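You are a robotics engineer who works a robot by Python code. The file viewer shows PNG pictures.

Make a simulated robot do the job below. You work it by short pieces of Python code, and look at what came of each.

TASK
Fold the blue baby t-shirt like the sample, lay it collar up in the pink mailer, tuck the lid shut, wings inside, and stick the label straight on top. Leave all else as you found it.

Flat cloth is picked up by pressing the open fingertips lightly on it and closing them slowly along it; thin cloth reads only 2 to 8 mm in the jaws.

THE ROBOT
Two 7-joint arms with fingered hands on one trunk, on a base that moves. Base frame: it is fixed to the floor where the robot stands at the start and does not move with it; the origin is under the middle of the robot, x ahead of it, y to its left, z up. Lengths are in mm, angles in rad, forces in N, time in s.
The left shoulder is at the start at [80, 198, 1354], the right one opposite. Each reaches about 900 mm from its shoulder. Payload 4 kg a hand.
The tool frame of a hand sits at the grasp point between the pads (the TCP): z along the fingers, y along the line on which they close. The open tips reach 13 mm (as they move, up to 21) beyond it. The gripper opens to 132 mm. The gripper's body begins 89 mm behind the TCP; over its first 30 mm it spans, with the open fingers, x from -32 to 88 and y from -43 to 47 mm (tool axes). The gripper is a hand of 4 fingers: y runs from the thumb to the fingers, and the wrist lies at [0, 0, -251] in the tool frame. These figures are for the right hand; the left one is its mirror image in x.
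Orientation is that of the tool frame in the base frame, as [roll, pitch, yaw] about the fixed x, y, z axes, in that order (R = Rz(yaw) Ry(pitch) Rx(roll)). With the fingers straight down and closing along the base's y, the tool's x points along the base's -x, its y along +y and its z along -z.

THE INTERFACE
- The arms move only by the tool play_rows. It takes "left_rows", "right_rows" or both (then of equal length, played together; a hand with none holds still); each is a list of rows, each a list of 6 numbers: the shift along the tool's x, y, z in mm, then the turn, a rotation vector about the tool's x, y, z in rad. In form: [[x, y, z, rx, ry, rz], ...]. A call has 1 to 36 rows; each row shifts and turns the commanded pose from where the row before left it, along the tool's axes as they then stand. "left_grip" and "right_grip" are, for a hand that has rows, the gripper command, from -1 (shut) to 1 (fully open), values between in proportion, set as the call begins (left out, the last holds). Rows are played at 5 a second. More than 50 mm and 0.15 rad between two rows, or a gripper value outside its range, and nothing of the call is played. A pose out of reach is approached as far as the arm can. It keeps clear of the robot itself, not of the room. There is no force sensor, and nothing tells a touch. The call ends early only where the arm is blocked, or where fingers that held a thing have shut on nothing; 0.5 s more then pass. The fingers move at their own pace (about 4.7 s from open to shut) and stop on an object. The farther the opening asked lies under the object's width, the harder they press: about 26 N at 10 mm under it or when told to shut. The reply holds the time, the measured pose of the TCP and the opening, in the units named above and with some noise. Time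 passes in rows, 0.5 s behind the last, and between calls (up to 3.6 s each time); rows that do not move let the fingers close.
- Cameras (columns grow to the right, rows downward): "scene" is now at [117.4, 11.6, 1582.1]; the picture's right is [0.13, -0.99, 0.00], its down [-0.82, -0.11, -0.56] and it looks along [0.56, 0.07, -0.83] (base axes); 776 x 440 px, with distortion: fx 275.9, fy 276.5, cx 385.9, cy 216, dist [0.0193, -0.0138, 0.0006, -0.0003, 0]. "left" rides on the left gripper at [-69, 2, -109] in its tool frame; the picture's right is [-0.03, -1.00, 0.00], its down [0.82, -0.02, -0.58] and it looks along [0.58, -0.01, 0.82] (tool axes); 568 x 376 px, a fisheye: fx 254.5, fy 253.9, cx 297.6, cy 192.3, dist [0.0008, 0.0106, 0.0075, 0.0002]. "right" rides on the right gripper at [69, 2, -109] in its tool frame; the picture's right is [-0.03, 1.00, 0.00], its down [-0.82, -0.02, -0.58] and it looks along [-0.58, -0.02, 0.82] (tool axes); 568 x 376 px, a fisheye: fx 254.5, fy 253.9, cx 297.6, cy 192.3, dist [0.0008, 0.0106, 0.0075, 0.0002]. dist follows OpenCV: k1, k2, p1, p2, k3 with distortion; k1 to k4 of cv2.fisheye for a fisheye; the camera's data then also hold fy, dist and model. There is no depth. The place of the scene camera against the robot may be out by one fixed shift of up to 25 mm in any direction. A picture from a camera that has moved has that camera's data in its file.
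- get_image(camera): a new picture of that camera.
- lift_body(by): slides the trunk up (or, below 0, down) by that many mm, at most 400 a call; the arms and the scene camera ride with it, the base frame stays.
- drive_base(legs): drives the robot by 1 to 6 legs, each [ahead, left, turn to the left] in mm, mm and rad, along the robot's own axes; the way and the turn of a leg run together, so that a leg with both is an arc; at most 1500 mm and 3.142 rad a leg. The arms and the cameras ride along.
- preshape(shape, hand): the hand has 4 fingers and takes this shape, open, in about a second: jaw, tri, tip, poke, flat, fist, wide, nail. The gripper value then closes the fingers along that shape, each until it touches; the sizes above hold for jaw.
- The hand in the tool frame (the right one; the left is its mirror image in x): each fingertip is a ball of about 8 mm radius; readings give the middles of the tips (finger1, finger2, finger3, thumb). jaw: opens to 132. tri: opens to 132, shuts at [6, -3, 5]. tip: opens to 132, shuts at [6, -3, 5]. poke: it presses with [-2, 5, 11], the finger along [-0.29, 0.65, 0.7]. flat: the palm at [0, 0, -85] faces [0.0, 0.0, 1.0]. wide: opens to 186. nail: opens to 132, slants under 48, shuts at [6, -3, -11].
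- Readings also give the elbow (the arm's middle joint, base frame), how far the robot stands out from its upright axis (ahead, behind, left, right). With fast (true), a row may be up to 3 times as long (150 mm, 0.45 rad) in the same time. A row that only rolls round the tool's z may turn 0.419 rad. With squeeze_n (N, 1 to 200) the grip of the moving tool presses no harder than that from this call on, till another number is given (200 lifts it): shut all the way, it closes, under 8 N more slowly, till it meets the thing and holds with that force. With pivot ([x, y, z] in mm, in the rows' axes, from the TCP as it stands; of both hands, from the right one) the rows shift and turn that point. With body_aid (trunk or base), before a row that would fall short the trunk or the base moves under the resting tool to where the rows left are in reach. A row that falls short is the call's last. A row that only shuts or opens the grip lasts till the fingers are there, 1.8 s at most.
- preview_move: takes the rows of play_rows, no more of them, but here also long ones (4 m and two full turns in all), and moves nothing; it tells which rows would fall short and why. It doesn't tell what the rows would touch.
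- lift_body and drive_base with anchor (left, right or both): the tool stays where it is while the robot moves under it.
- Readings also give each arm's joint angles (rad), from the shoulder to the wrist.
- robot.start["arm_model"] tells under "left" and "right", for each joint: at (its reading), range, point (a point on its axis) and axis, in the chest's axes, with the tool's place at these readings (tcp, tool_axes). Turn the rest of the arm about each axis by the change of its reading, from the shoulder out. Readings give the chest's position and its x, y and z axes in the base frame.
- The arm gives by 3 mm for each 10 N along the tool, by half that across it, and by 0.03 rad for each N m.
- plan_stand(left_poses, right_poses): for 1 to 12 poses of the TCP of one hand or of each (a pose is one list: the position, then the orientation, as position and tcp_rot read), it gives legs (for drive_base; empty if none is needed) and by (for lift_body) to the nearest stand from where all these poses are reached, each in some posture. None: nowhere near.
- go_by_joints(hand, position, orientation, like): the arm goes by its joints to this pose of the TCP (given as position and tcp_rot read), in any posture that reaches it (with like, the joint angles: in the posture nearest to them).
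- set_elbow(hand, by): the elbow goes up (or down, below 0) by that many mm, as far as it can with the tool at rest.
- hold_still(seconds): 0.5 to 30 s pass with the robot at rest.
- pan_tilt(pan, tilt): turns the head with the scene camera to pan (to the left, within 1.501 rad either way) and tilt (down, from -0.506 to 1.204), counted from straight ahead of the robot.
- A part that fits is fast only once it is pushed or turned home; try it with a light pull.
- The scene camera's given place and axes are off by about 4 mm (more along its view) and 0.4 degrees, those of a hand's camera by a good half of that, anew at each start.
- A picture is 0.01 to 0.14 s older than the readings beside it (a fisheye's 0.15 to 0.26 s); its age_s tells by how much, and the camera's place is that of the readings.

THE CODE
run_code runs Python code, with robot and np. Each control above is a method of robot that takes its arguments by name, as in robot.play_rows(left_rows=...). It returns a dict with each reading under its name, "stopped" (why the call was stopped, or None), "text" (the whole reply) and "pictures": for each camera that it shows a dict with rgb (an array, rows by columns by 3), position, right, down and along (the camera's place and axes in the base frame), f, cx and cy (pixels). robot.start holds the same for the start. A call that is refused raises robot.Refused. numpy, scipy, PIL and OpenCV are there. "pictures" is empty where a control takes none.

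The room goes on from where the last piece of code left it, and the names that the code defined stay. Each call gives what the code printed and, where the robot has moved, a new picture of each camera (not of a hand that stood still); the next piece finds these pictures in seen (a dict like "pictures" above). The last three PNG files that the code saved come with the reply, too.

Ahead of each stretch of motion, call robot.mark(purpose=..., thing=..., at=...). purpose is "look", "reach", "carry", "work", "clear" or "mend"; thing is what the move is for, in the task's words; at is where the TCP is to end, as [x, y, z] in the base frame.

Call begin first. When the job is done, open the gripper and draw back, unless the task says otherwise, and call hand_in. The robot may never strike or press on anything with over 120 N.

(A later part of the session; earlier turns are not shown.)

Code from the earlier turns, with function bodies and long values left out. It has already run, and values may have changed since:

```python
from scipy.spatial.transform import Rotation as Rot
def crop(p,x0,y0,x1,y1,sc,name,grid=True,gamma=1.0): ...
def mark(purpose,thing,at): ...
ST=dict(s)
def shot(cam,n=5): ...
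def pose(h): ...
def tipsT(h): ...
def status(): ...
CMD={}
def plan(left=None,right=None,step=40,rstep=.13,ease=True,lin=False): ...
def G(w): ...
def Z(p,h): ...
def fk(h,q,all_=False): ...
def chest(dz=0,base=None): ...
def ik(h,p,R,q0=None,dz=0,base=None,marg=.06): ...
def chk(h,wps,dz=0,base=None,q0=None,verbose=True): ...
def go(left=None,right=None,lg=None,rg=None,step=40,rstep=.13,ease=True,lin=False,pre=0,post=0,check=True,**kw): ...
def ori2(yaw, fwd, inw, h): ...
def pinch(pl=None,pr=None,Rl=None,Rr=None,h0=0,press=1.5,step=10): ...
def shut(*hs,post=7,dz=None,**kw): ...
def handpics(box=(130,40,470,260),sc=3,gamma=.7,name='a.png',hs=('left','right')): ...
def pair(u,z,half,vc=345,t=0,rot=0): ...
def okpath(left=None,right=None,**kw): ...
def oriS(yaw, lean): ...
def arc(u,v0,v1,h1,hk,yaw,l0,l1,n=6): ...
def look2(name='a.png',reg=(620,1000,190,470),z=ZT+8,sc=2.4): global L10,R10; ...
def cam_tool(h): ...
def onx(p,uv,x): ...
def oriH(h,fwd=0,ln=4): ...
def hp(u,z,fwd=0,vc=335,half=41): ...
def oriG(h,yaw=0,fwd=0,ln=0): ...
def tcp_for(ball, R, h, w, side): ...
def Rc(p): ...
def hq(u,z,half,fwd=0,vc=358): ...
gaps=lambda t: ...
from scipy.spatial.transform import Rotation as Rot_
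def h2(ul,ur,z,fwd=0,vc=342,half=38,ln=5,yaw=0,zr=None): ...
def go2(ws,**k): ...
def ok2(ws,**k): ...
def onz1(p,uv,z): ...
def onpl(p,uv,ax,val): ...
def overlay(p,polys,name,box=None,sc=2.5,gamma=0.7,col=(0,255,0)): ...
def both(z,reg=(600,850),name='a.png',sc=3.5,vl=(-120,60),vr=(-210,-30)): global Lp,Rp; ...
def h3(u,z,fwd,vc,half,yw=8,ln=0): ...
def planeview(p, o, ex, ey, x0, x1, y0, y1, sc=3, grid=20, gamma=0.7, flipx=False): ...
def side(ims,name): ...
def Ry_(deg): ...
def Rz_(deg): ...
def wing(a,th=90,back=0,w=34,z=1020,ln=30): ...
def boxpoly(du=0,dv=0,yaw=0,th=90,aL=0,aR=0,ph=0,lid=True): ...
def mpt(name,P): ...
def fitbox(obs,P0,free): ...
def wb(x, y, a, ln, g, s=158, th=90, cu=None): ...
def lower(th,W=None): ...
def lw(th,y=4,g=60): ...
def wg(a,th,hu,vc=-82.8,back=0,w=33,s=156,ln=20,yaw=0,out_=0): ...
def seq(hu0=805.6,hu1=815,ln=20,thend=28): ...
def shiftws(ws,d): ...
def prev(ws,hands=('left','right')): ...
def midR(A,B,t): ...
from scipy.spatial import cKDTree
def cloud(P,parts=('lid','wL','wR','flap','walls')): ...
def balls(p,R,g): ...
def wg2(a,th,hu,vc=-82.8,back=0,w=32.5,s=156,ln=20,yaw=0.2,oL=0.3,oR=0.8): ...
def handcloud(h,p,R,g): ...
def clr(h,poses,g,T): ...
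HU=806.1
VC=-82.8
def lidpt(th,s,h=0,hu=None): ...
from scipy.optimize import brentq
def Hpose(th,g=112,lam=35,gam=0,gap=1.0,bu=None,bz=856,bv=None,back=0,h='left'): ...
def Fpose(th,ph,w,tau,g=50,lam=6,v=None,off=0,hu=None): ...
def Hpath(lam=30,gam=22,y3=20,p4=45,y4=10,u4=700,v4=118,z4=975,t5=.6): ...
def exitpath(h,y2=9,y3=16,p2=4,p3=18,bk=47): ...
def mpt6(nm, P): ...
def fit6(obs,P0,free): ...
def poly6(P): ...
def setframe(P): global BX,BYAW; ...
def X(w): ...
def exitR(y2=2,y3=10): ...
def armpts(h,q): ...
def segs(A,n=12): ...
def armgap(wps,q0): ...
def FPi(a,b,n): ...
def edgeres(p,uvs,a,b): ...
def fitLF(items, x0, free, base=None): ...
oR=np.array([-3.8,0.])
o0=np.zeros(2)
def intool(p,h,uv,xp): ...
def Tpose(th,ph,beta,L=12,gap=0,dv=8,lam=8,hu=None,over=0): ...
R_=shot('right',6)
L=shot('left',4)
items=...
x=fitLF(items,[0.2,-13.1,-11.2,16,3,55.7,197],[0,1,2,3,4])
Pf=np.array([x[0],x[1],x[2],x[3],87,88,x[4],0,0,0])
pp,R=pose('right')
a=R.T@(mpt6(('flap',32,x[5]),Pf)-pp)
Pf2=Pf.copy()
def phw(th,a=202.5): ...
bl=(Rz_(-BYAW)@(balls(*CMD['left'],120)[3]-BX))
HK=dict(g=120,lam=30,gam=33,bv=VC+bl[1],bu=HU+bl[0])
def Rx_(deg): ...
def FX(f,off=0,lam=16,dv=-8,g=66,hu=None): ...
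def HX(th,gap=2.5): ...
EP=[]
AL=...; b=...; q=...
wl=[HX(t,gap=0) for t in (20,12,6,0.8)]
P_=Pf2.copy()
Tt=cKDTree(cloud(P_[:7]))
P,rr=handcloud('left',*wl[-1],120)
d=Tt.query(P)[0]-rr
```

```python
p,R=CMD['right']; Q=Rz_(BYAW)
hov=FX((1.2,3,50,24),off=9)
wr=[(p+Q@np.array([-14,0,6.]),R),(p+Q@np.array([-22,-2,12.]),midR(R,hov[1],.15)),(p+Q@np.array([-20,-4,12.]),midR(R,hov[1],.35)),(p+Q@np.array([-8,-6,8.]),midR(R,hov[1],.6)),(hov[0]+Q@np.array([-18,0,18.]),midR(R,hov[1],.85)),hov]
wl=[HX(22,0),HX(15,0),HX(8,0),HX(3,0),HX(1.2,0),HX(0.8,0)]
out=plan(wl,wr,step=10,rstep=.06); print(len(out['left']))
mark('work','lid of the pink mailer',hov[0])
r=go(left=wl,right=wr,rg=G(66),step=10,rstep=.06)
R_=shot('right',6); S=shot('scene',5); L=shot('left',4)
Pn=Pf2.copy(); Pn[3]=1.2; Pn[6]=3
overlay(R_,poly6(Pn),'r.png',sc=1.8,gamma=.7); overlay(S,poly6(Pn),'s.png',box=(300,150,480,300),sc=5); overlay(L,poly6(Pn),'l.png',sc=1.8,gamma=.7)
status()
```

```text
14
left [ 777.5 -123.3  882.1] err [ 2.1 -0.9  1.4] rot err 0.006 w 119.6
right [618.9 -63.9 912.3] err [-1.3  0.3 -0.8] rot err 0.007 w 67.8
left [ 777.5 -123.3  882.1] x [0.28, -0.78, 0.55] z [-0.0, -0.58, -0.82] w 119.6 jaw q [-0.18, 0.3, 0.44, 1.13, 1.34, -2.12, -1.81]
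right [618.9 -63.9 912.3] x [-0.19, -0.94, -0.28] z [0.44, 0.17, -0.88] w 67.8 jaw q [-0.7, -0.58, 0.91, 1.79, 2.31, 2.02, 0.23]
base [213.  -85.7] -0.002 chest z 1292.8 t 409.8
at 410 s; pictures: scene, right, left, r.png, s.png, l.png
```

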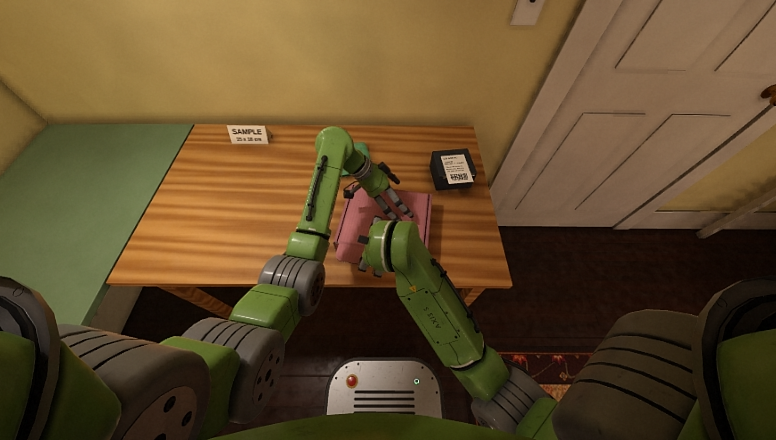

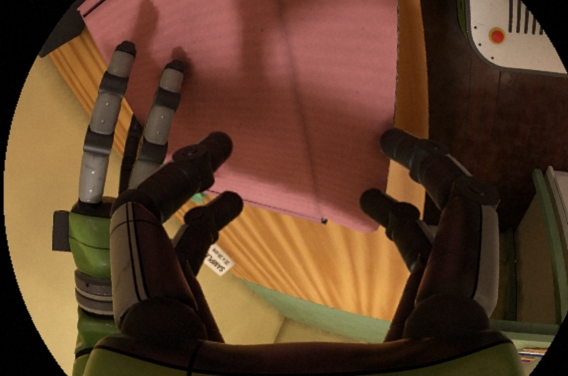

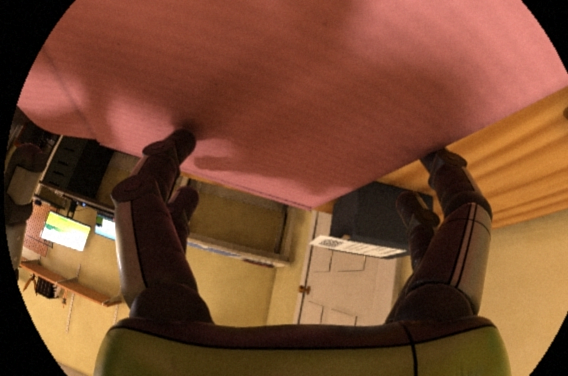

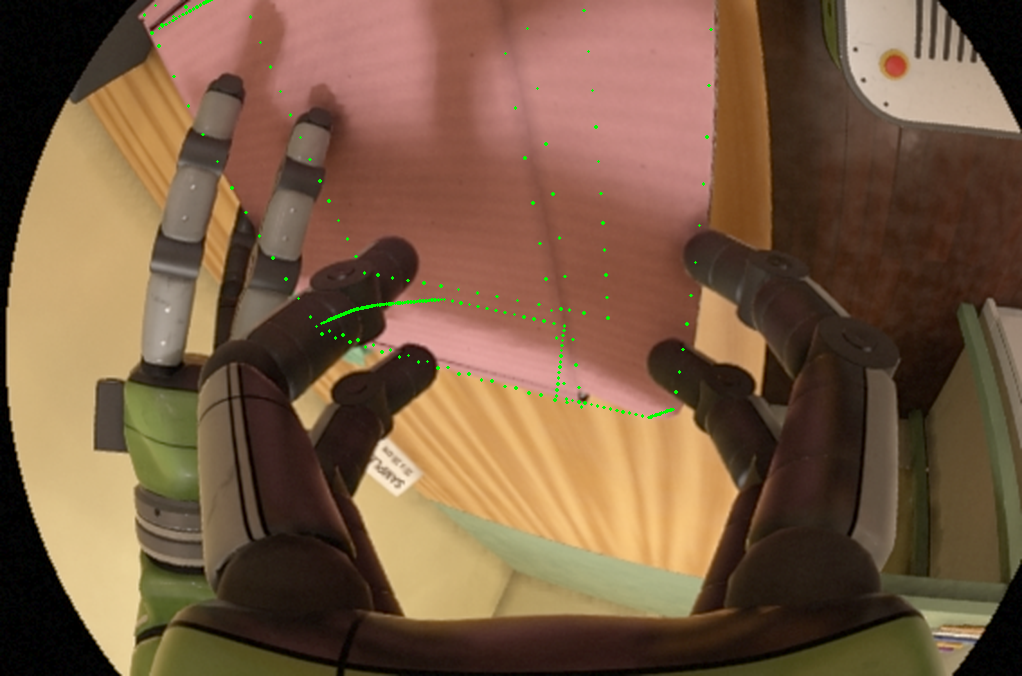

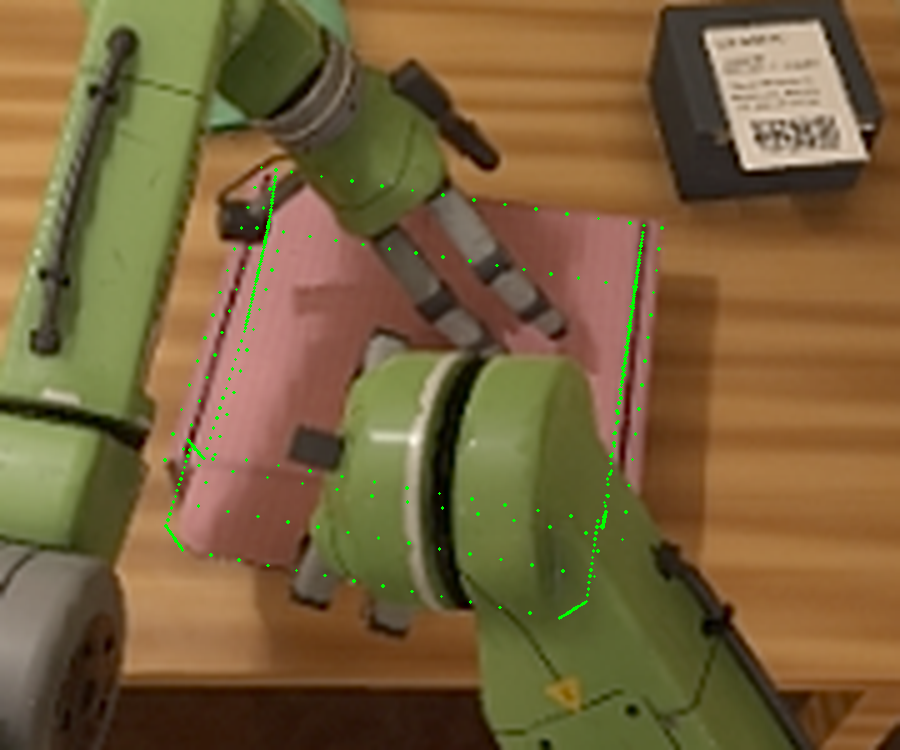

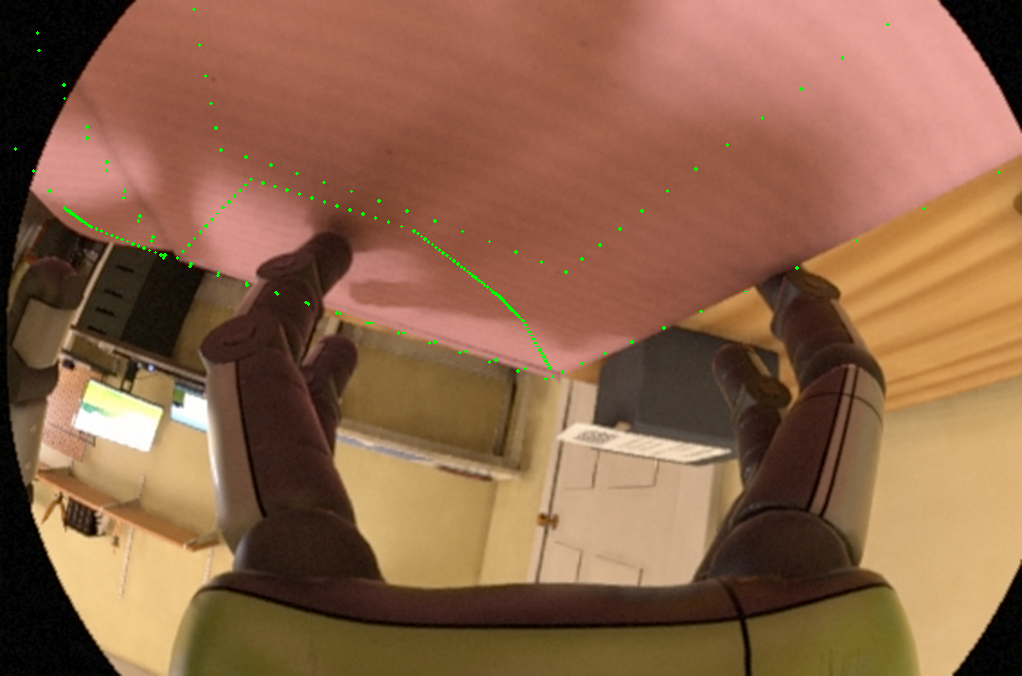

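```python
crop(R_,270,170,400,245,8,'r.png',gamma=.7); crop(S,320,180,445,280,8,'s.png',gamma=.7); crop(L,10,40,170,180,6,'l.png',gamma=.7)
```

```text
at 410 s; pictures: r.png, s.png, l.png
```

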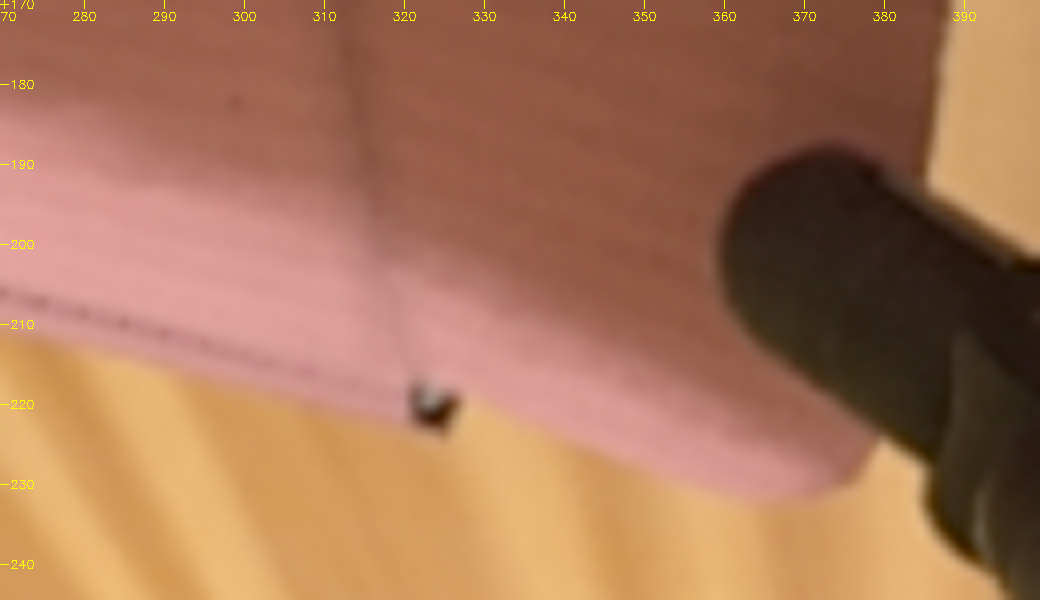

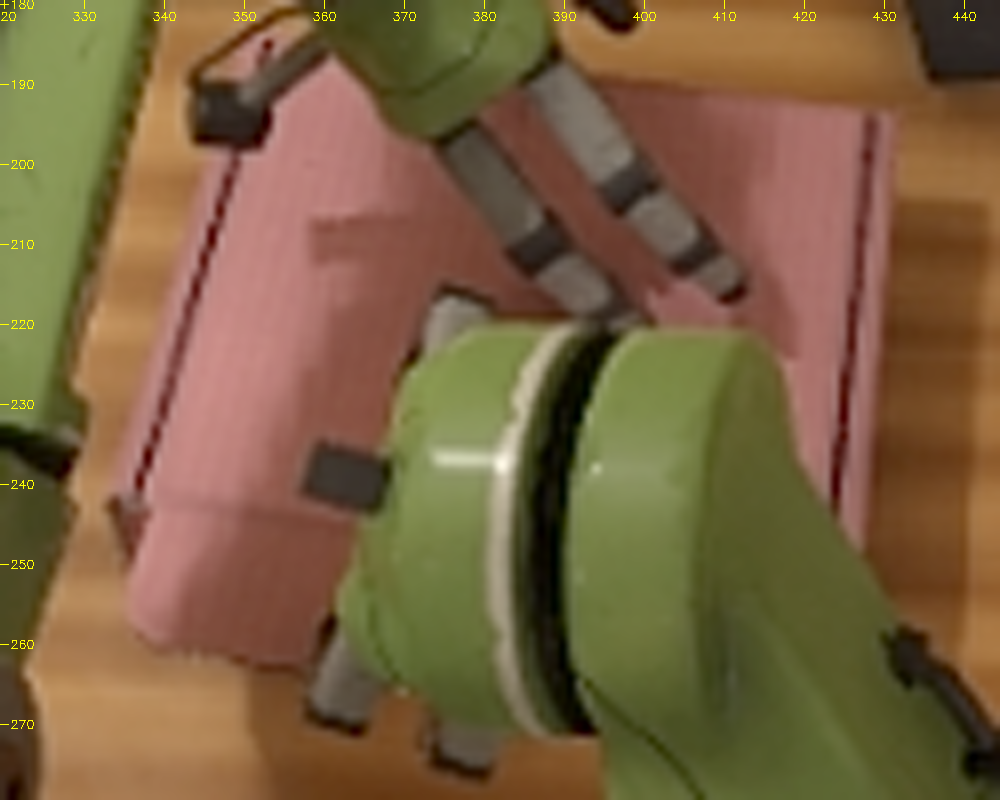

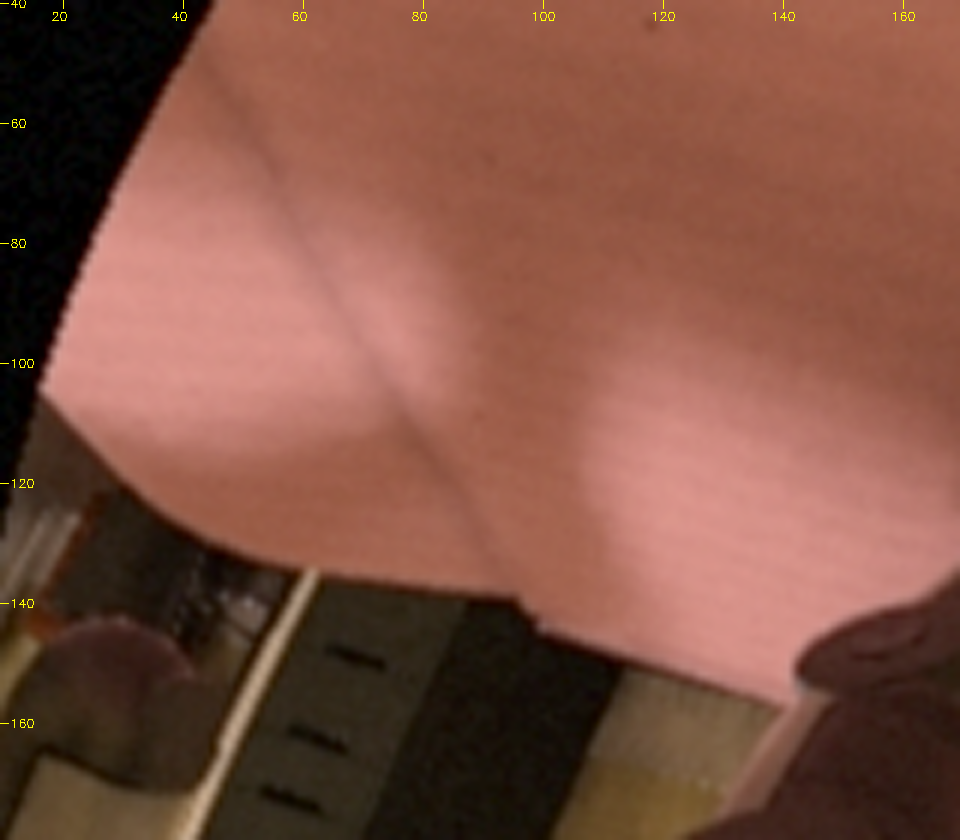

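```python
def loc(p): return (Rz_(-BYAW)@(np.array(p)-BX)).round(1)
for nm,uv,z in (('crease mid',(313,175),872),('crease end',(320,214),872),('wall corner',(325.5,223),866),('wall inner',(321,221),866),('tip',(387,180),871),('tip',(396,30),871),('tip',(393,120),871),('crease',(283,20),872),('crease',(298,100),872)):
    print(nm,loc(onz1(R_,np.array(uv)+oR,z)))
for nm,uv,z in (('crease',(346,243.3),872),('crease',(360,244.8),872),('corner',(333,242.3),866),('BR',(431.8,193.6),866),('back',(400,189.6),868),('tip',(350,261.7),871),('gapL',(340,227),868),('gapL',(349,199),868),('gapR',(424,240),868),('gapR',(428.3,197),868)):
    print('S',nm,loc(onz1(S,uv,z)))
for uv in ((330,201),(400,167),(500,118),(550,97)): print('L back',loc(onz1(L,uv,868)))
print([loc(b).tolist() for b in tipsT('right')],[loc(b).tolist() for b in tipsT('left')])
```

```text
crease mid [-199.7   44.8    5. ]
crease end [-200.6   94.6    5. ]
wall corner [-202.   117.6   -1. ]
wall inner [-197.5  116.    -1. ]
tip [-253.4   35.6    4. ]
tip [-251.2  -60.9    4. ]
tip [-252.4  -11.9    4. ]
crease [-197.8  -65.7    5. ]
crease [-198.  -18.    5.]
S crease [-203.9   83.5    5. ]
S crease [-201.2   46.3    5. ]
S corner [-204.6  119.8   -1. ]
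S BR [   6.5 -122.3   -1. ]
S back [  2.1 -27.    1. ]
S tip [-251.7   60.1    4. ]
S gapL [-156.8  113.9    1. ]
S gapL [-60.4 114.2   1. ]
S gapR [-153.5 -117.2    1. ]
S gapR [  -9.5 -113.3    1. ]
L back [  1.4 -74.6   1. ]
L back [-2.2  1.9  1. ]
L back [-3.7 61.   1. ]
L back [-1.9 82.5  1. ]
[[-254.3, -7.1, 17.8], [-248.7, 26.8, 30.0], [-174.7, 17.5, 61.7], [-173.6, -17.0, 52.0]] [[-113.5, -42.4, 10.8], [-98.6, -67.9, 32.1], [23.2, -13.7, 10.5], [10.1, 14.2, -10.4]]
at 410 s; pictures: none, as the robot has not moved
```

```python
print(np.round(ST['right_fingertips'],1).tolist(), np.round(ST['left_fingertips'],1).tolist())
print('ball px->tool',intool(R_,'right',np.array((393,143))+oR,18).round(1),intool(R_,'right',np.array((373,202))+oR,-18).round(1),intool(R_,'right',np.array((219,146))+oR,18).round(1))
print([loc(b).tolist() for b in balls(*pose('right'),66)],[loc(b).tolist() for b in balls(*CMD['right'],66)])
crop(R_,340,90,460,230,6,'r.png',gamma=.6)
```

```text
[[18.2, 46.9, 4.9], [-17.8, 41.0, 4.9], [-18.1, -40.0, 4.7], [17.7, -41.3, 5.1]] [[-18.2, 66.8, 6.3], [18.2, 67.1, 5.0], [18.6, -67.9, 4.7], [-18.5, -70.8, 4.5]]
ball px->tool [18.  47.3  5.1] [-18.   40.7   3.2] [ 18.  -41.4   5.8]
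[[-249.0, -7.7, 20.4], [-174.1, -17.3, 52.2], [-248.8, 26.9, 30.3], [-173.9, 17.3, 62.1]] [[-247.5, -8.0, 21.0], [-172.6, -17.2, 53.1], [-247.5, 26.6, 31.0], [-172.6, 17.4, 63.0]]
at 410 s; pictures: r.png
```

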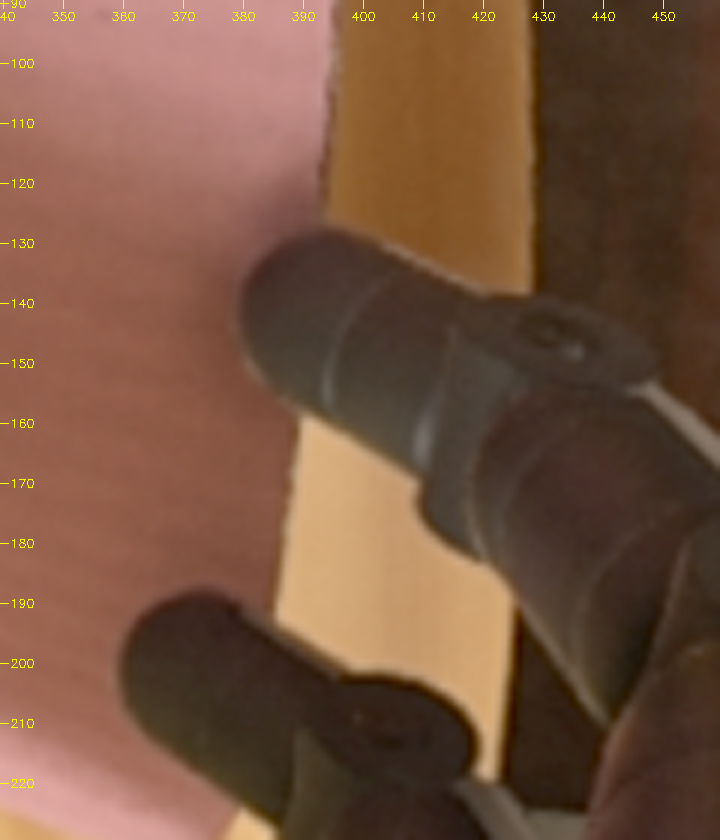

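```python
BX0,BY0=BX.copy(),BYAW
HFR=(BX.copy(),BYAW)   # frame kept for the left hand
def inframe(fr,fn,*a,**k):
    global BX,BYAW
    old=(BX,BYAW); BX,BYAW=fr
    try: return fn(*a,**k)
    finally: BX,BYAW=old
HXf=lambda th,gap: inframe(HFR,HX,th,gap)
BX=BX0+Rz_(BY0)@np.array([0.5,0,0]); BYAW=-9.3
A_=201
EP=[]
for th,tau in ((0.2,24),(.5,26),(.8,28),(1.2,31),(1.9,35),(3.2,39),(5,41),(8,41),(11,41),(14,41),(17,41)):
    ph=phw(th,A_)[0]; w=45-np.radians((ph-th)-(tau-24))*8*0.8
    EP.append((th,ph,w,tau))
print(np.round(EP,1))
up=(CMD['right'][0]+np.array([1,0,6.]),CMD['right'][1])
wr=[up,FX((1.2,3,45,24),off=10)]+[FX(f,off=-1.5*min(1,i/2)) for i,f in enumerate(EP[:6])]
wl=[HXf(0.8,0)]*2+[HXf(max(0.8,f[0]),0.3+0.3*i) for i,f in enumerate(EP[:6])]
mark('work','tuck flap of the pink mailer',wr[-1][0])
r=go(left=wl,right=wr,step=6,rstep=.05)
R_=shot('right',6); S=shot('scene',5); L=shot('left',4)
Pn=Pf2.copy(); Pn[2]=-9.3; Pn[1]-=2.6; Pn[3]=EP[5][0]; Pn[6]=EP[5][1]
overlay(R_,poly6(Pn),'r.png',sc=1.8,gamma=.7); overlay(S,poly6(Pn),'s.png',box=(300,150,480,300),sc=5); overlay(L,poly6(Pn),'l.png',sc=1.8,gamma=.7)
print(np.round(ST['right_fingertips'],1).tolist(), np.round(ST['left_fingertips'],1).tolist())
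```

```text
[[ 0.2  2.9 44.7 24. ]
 [ 0.5 16.6 43.4 26. ]
 [ 0.8 28.  42.4 28. ]
 [ 1.2 39.6 41.5 31. ]
 [ 1.9 53.2 40.5 35. ]
 [ 3.2 66.7 39.6 39. ]
 [ 5.  75.8 39.  41. ]
 [ 8.  83.3 38.5 41. ]
 [11.  87.6 38.3 41. ]
 [14.  90.8 38.3 41. ]
 [17.  93.4 38.4 41. ]]
left [ 780.3 -123.6  886.8] err [ 3.3 -0.6  3. ] rot err 0.025 w 119.1
right [633.6 -74.6 885.2] err [-4.7  0.6  5.9] rot err 0.015 w 62.1
[[18.0, 25.1, 1.5], [-17.8, 41.0, 4.9], [-18.1, -40.0, 4.7], [17.7, -41.3, 5.1]] [[-17.8, 68.6, 4.8], [18.2, 67.1, 5.0], [18.6, -67.9, 4.7], [-18.4, -68.0, 5.0]]
at 413 s; pictures: scene, right, left, r.png, s.png, l.png
```

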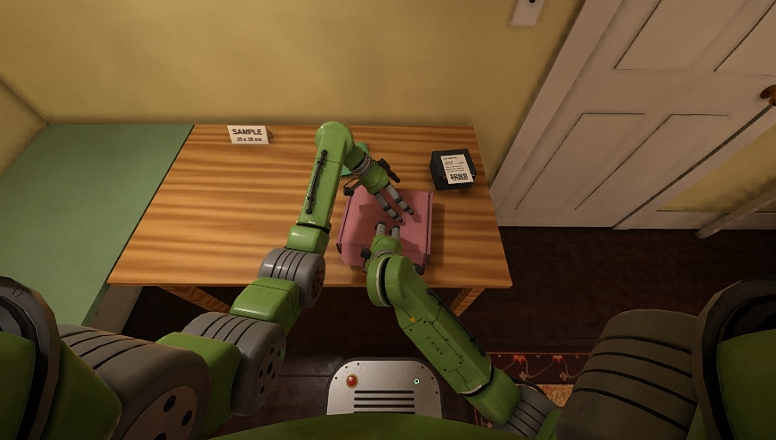

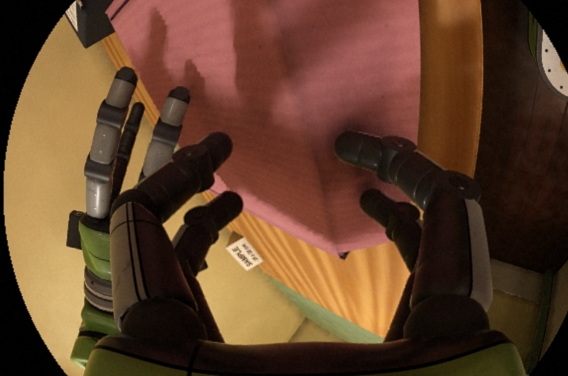

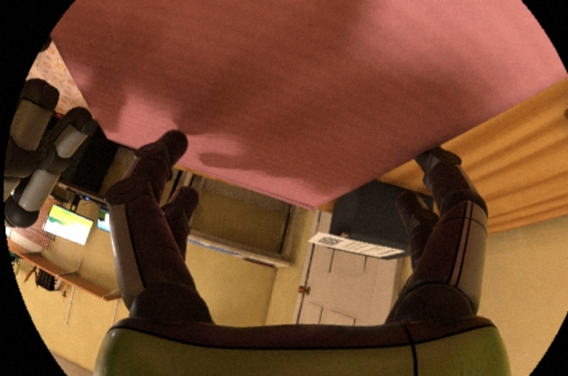

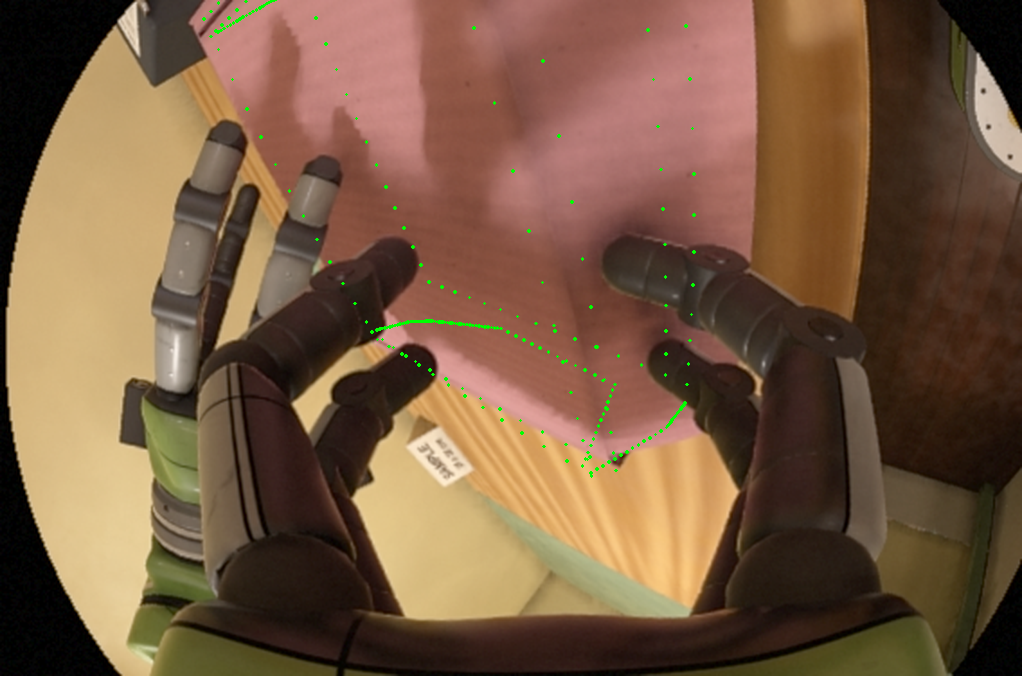

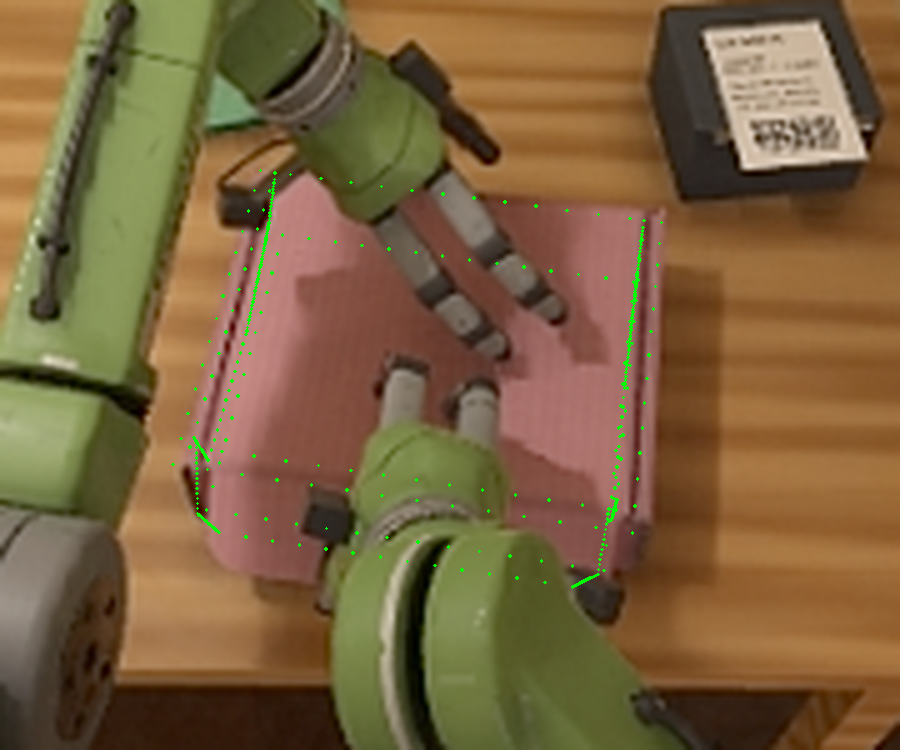

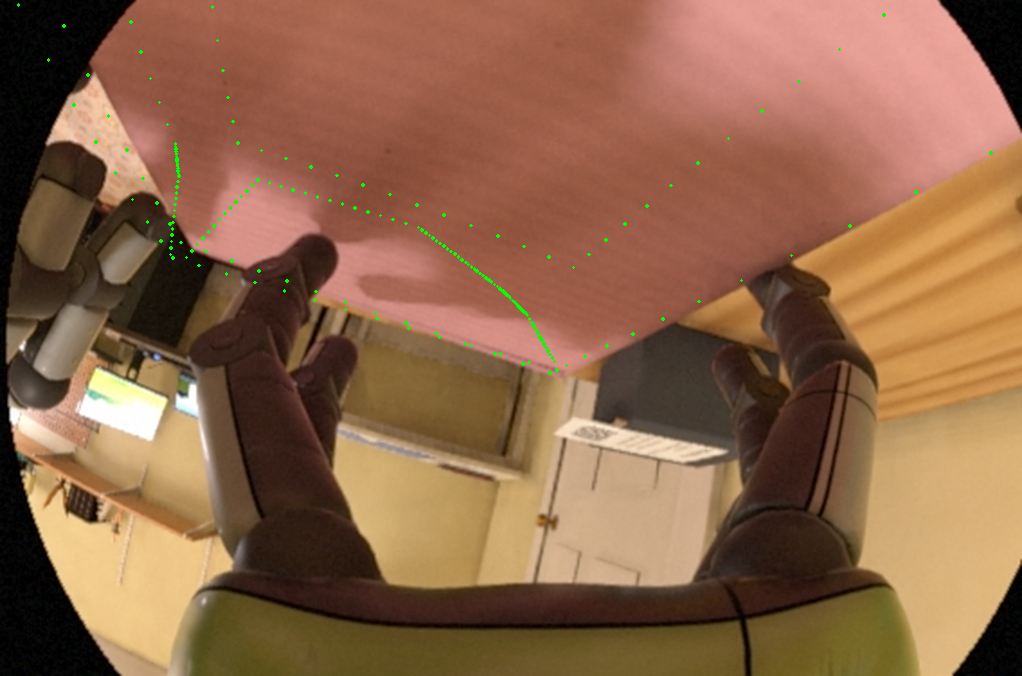

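```python
crop(R_,260,0,450,280,3.8,'r.png',gamma=.6); crop(S,320,180,445,290,8,'s.png',gamma=.7); crop(L,0,20,170,180,6,'l.png',gamma=.7)
print([loc(b).tolist() for b in tipsT('right')],[loc(b).tolist() for b in tipsT('left')])
pp,R=pose('right')
for nm,uv,xp in (('dip',(399,143),27),('pip',(462,184),28),('ball',(349,147),18)): print(nm,loc(pp+R@(intool(R_,'right',np.array(uv)+oR,xp)*[0,1,1]+[18,0,0])))
```

```text
[[-216.3, -11.4, -2.8], [-226.2, 26.5, -4.9], [-162.9, 12.2, 43.4], [-162.0, -22.3, 34.0]] [[-113.9, -39.1, 19.6], [-97.5, -64.7, 38.9], [25.0, -14.4, 12.8], [9.6, 12.2, -7.7]]
dip [-239.8  -11.9   -0.5]
pip [-269.7  -16.7   17.5]
ball [-215.9  -12.1   -0.4]
at 413 s; pictures: r.png, s.png, l.png
```

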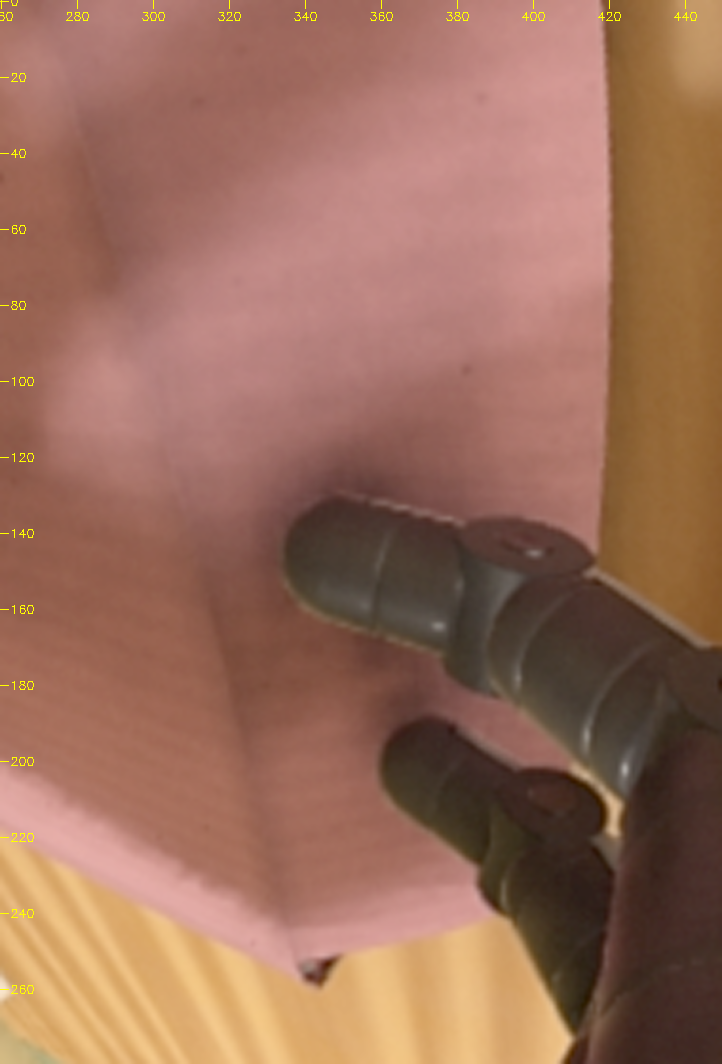

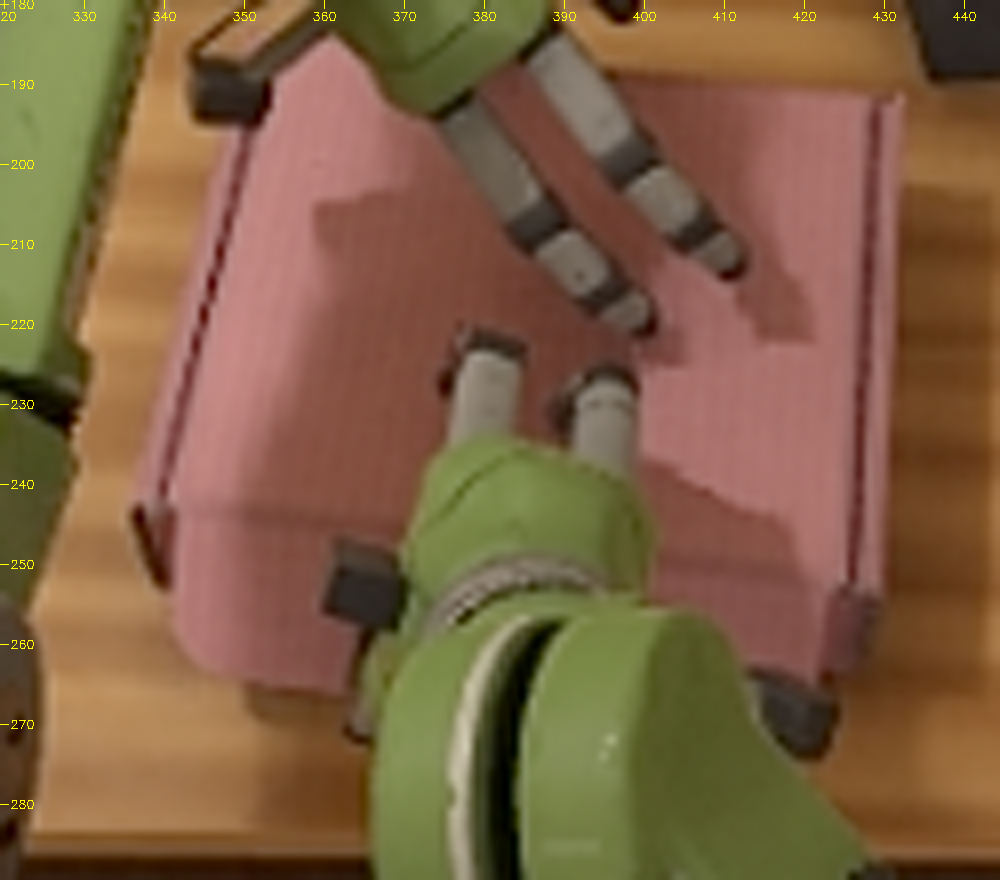

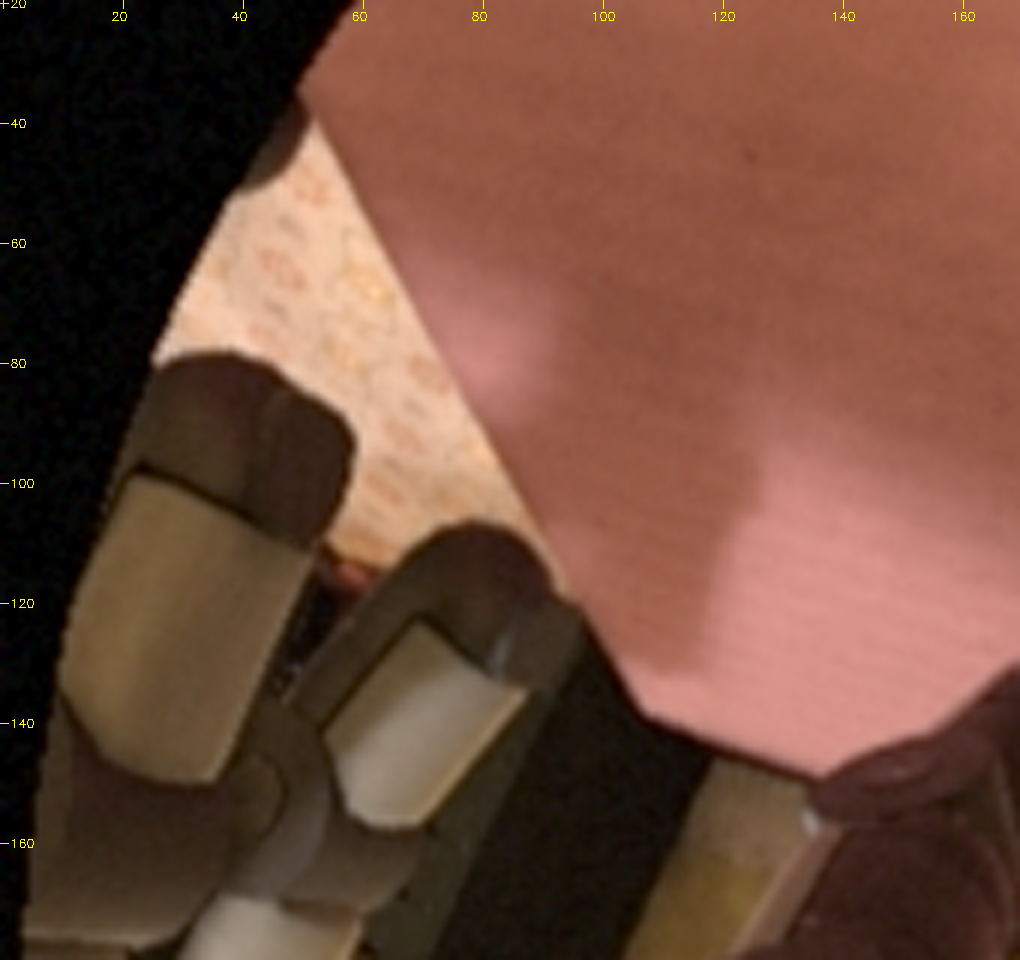

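```python
def SX(th,ph,w,tau,off=0,lam=4,dv=8,hu=None):
    # shut hand; w is the middle of the two touching balls, the nearer one to the flap's face touches
    hu=HU if hu is None else hu
    f=np.radians(ph); mis=np.radians(abs(ph-th-tau)); r_=9.5+off+6.5*np.sin(mis)
    c=lidpt(th,197+w*np.cos(f)+r_*np.sin(f),-w*np.sin(f)+r_*np.cos(f),hu)
    R=Rx_(lam)@oriH('right',tau,0)
    return X((np.array([c[0],VC+dv,c[1]])-5.3*R[:,2],R))
p,R=CMD['right']; Q=Rz_(BYAW)
hov=SX(1,8,45,25,off=8,dv=4)
print(loc(hov[0]),loc(p))
wr=[(p+Q@np.array([-10,0,18.]),R),(p+Q@np.array([-20,0,28.]),midR(R,hov[1],.4)),(hov[0]+Q@np.array([8,0,14.]),midR(R,hov[1],.8)),(hov[0]+np.array([0,0,6.]),hov[1])]
out=plan(right=wr,step=7,rstep=.04)['right']; n=len(out)
print([loc(balls(pp,RR,max(0,66-5.6*i))[:,:][np.argmin(balls(pp,RR,max(0,66-5.6*i))[:,2])]).tolist() for i,(pp,RR) in enumerate(out)])
q,_,_=ik('left',*CMD['left']); AL=armpts('left',ST['left_joint angles']); print(armgap([hov,SX(3,66,42,50),SX(19,106,34,58)],ST['right_joint angles'])[0])
print(okpath(right=wr+[SX(3,66,42,50),SX(19,106,34,58)])[1][:250].split('\n')[0])
```

```text
[-246.3    3.7   22.1] [-192.6    1.2   12.3]
[[-223.2, -8.0, -17.3], [-224.3, -8.5, -9.1], [-225.4, -9.0, -2.0], [-226.6, -9.8, 4.4], [-227.8, -11.0, 11.0], [-228.9, -12.1, 16.6], [-230.7, -13.0, 20.1], [-234.4, -13.3, 21.9], [-239.6, -13.2, 23.1], [-244.8, -13.0, 23.7], [-248.7, -13.1, 23.7], [-251.3, -13.5, 21.0], [-251.6, -13.8, 19.3]]
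[132, 142, 131]
every row is in reach
at 413 s; pictures: scene
```

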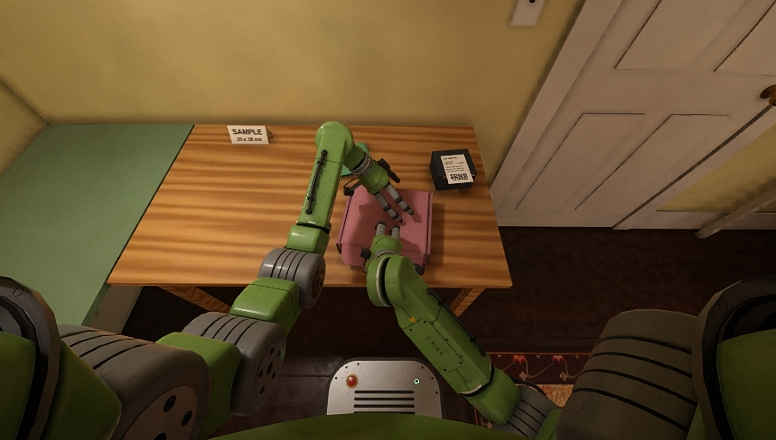

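```python
p,R=CMD['right']
wr=[(p+Q@np.array([-9,0,16.]),R),(p+Q@np.array([-20,0,30.]),midR(R,hov[1],.3))]
mark('mend','tuck flap of the pink mailer',wr[-1][0])
r=go(right=wr,step=10)
R_=shot('right',6); S=shot('scene',5); L=shot('left',4)
crop(R_,240,0,450,290,3.6,'r.png',gamma=.6); crop(S,320,180,445,290,8,'s.png',gamma=.7); crop(L,0,20,170,180,6,'l.png',gamma=.7)
print([loc(b).tolist() for b in tipsT('right')],[loc(b).tolist() for b in tipsT('left')]); print(np.round(ST['right_fingertips'],1).tolist()); status()
```

```text
right [619.  -72.  908.8] err [ 0.4 -0.  -0.5] rot err 0.011 w 68.0
[[-246.9, -9.0, 7.5], [-242.8, 24.8, 18.8], [-176.8, 14.6, 64.6], [-175.6, -20.4, 57.0]] [[-115.5, -40.5, 19.2], [-98.4, -65.9, 38.2], [23.0, -14.0, 10.5], [4.5, 9.9, -11.3]]
[[17.6, 46.3, 5.5], [-17.8, 41.0, 4.9], [-18.1, -40.0, 4.7], [17.7, -41.3, 5.1]]
left [ 778.6 -123.8  885.4] x [0.31, -0.78, 0.54] z [-0.04, -0.58, -0.81] w 118.0 jaw q [-0.18, 0.32, 0.45, 1.09, 1.37, -2.15, -1.76]
right [619.  -72.  908.8] x [-0.16, -0.96, -0.22] z [0.6, 0.08, -0.8] w 68.0 jaw q [-0.83, -0.62, 0.82, 1.86, 2.15, 1.86, 0.39]
base [213.  -85.7] -0.002 chest z 1292.7 t 414.4
at 414 s; pictures: scene, right, r.png, s.png, l.png
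```

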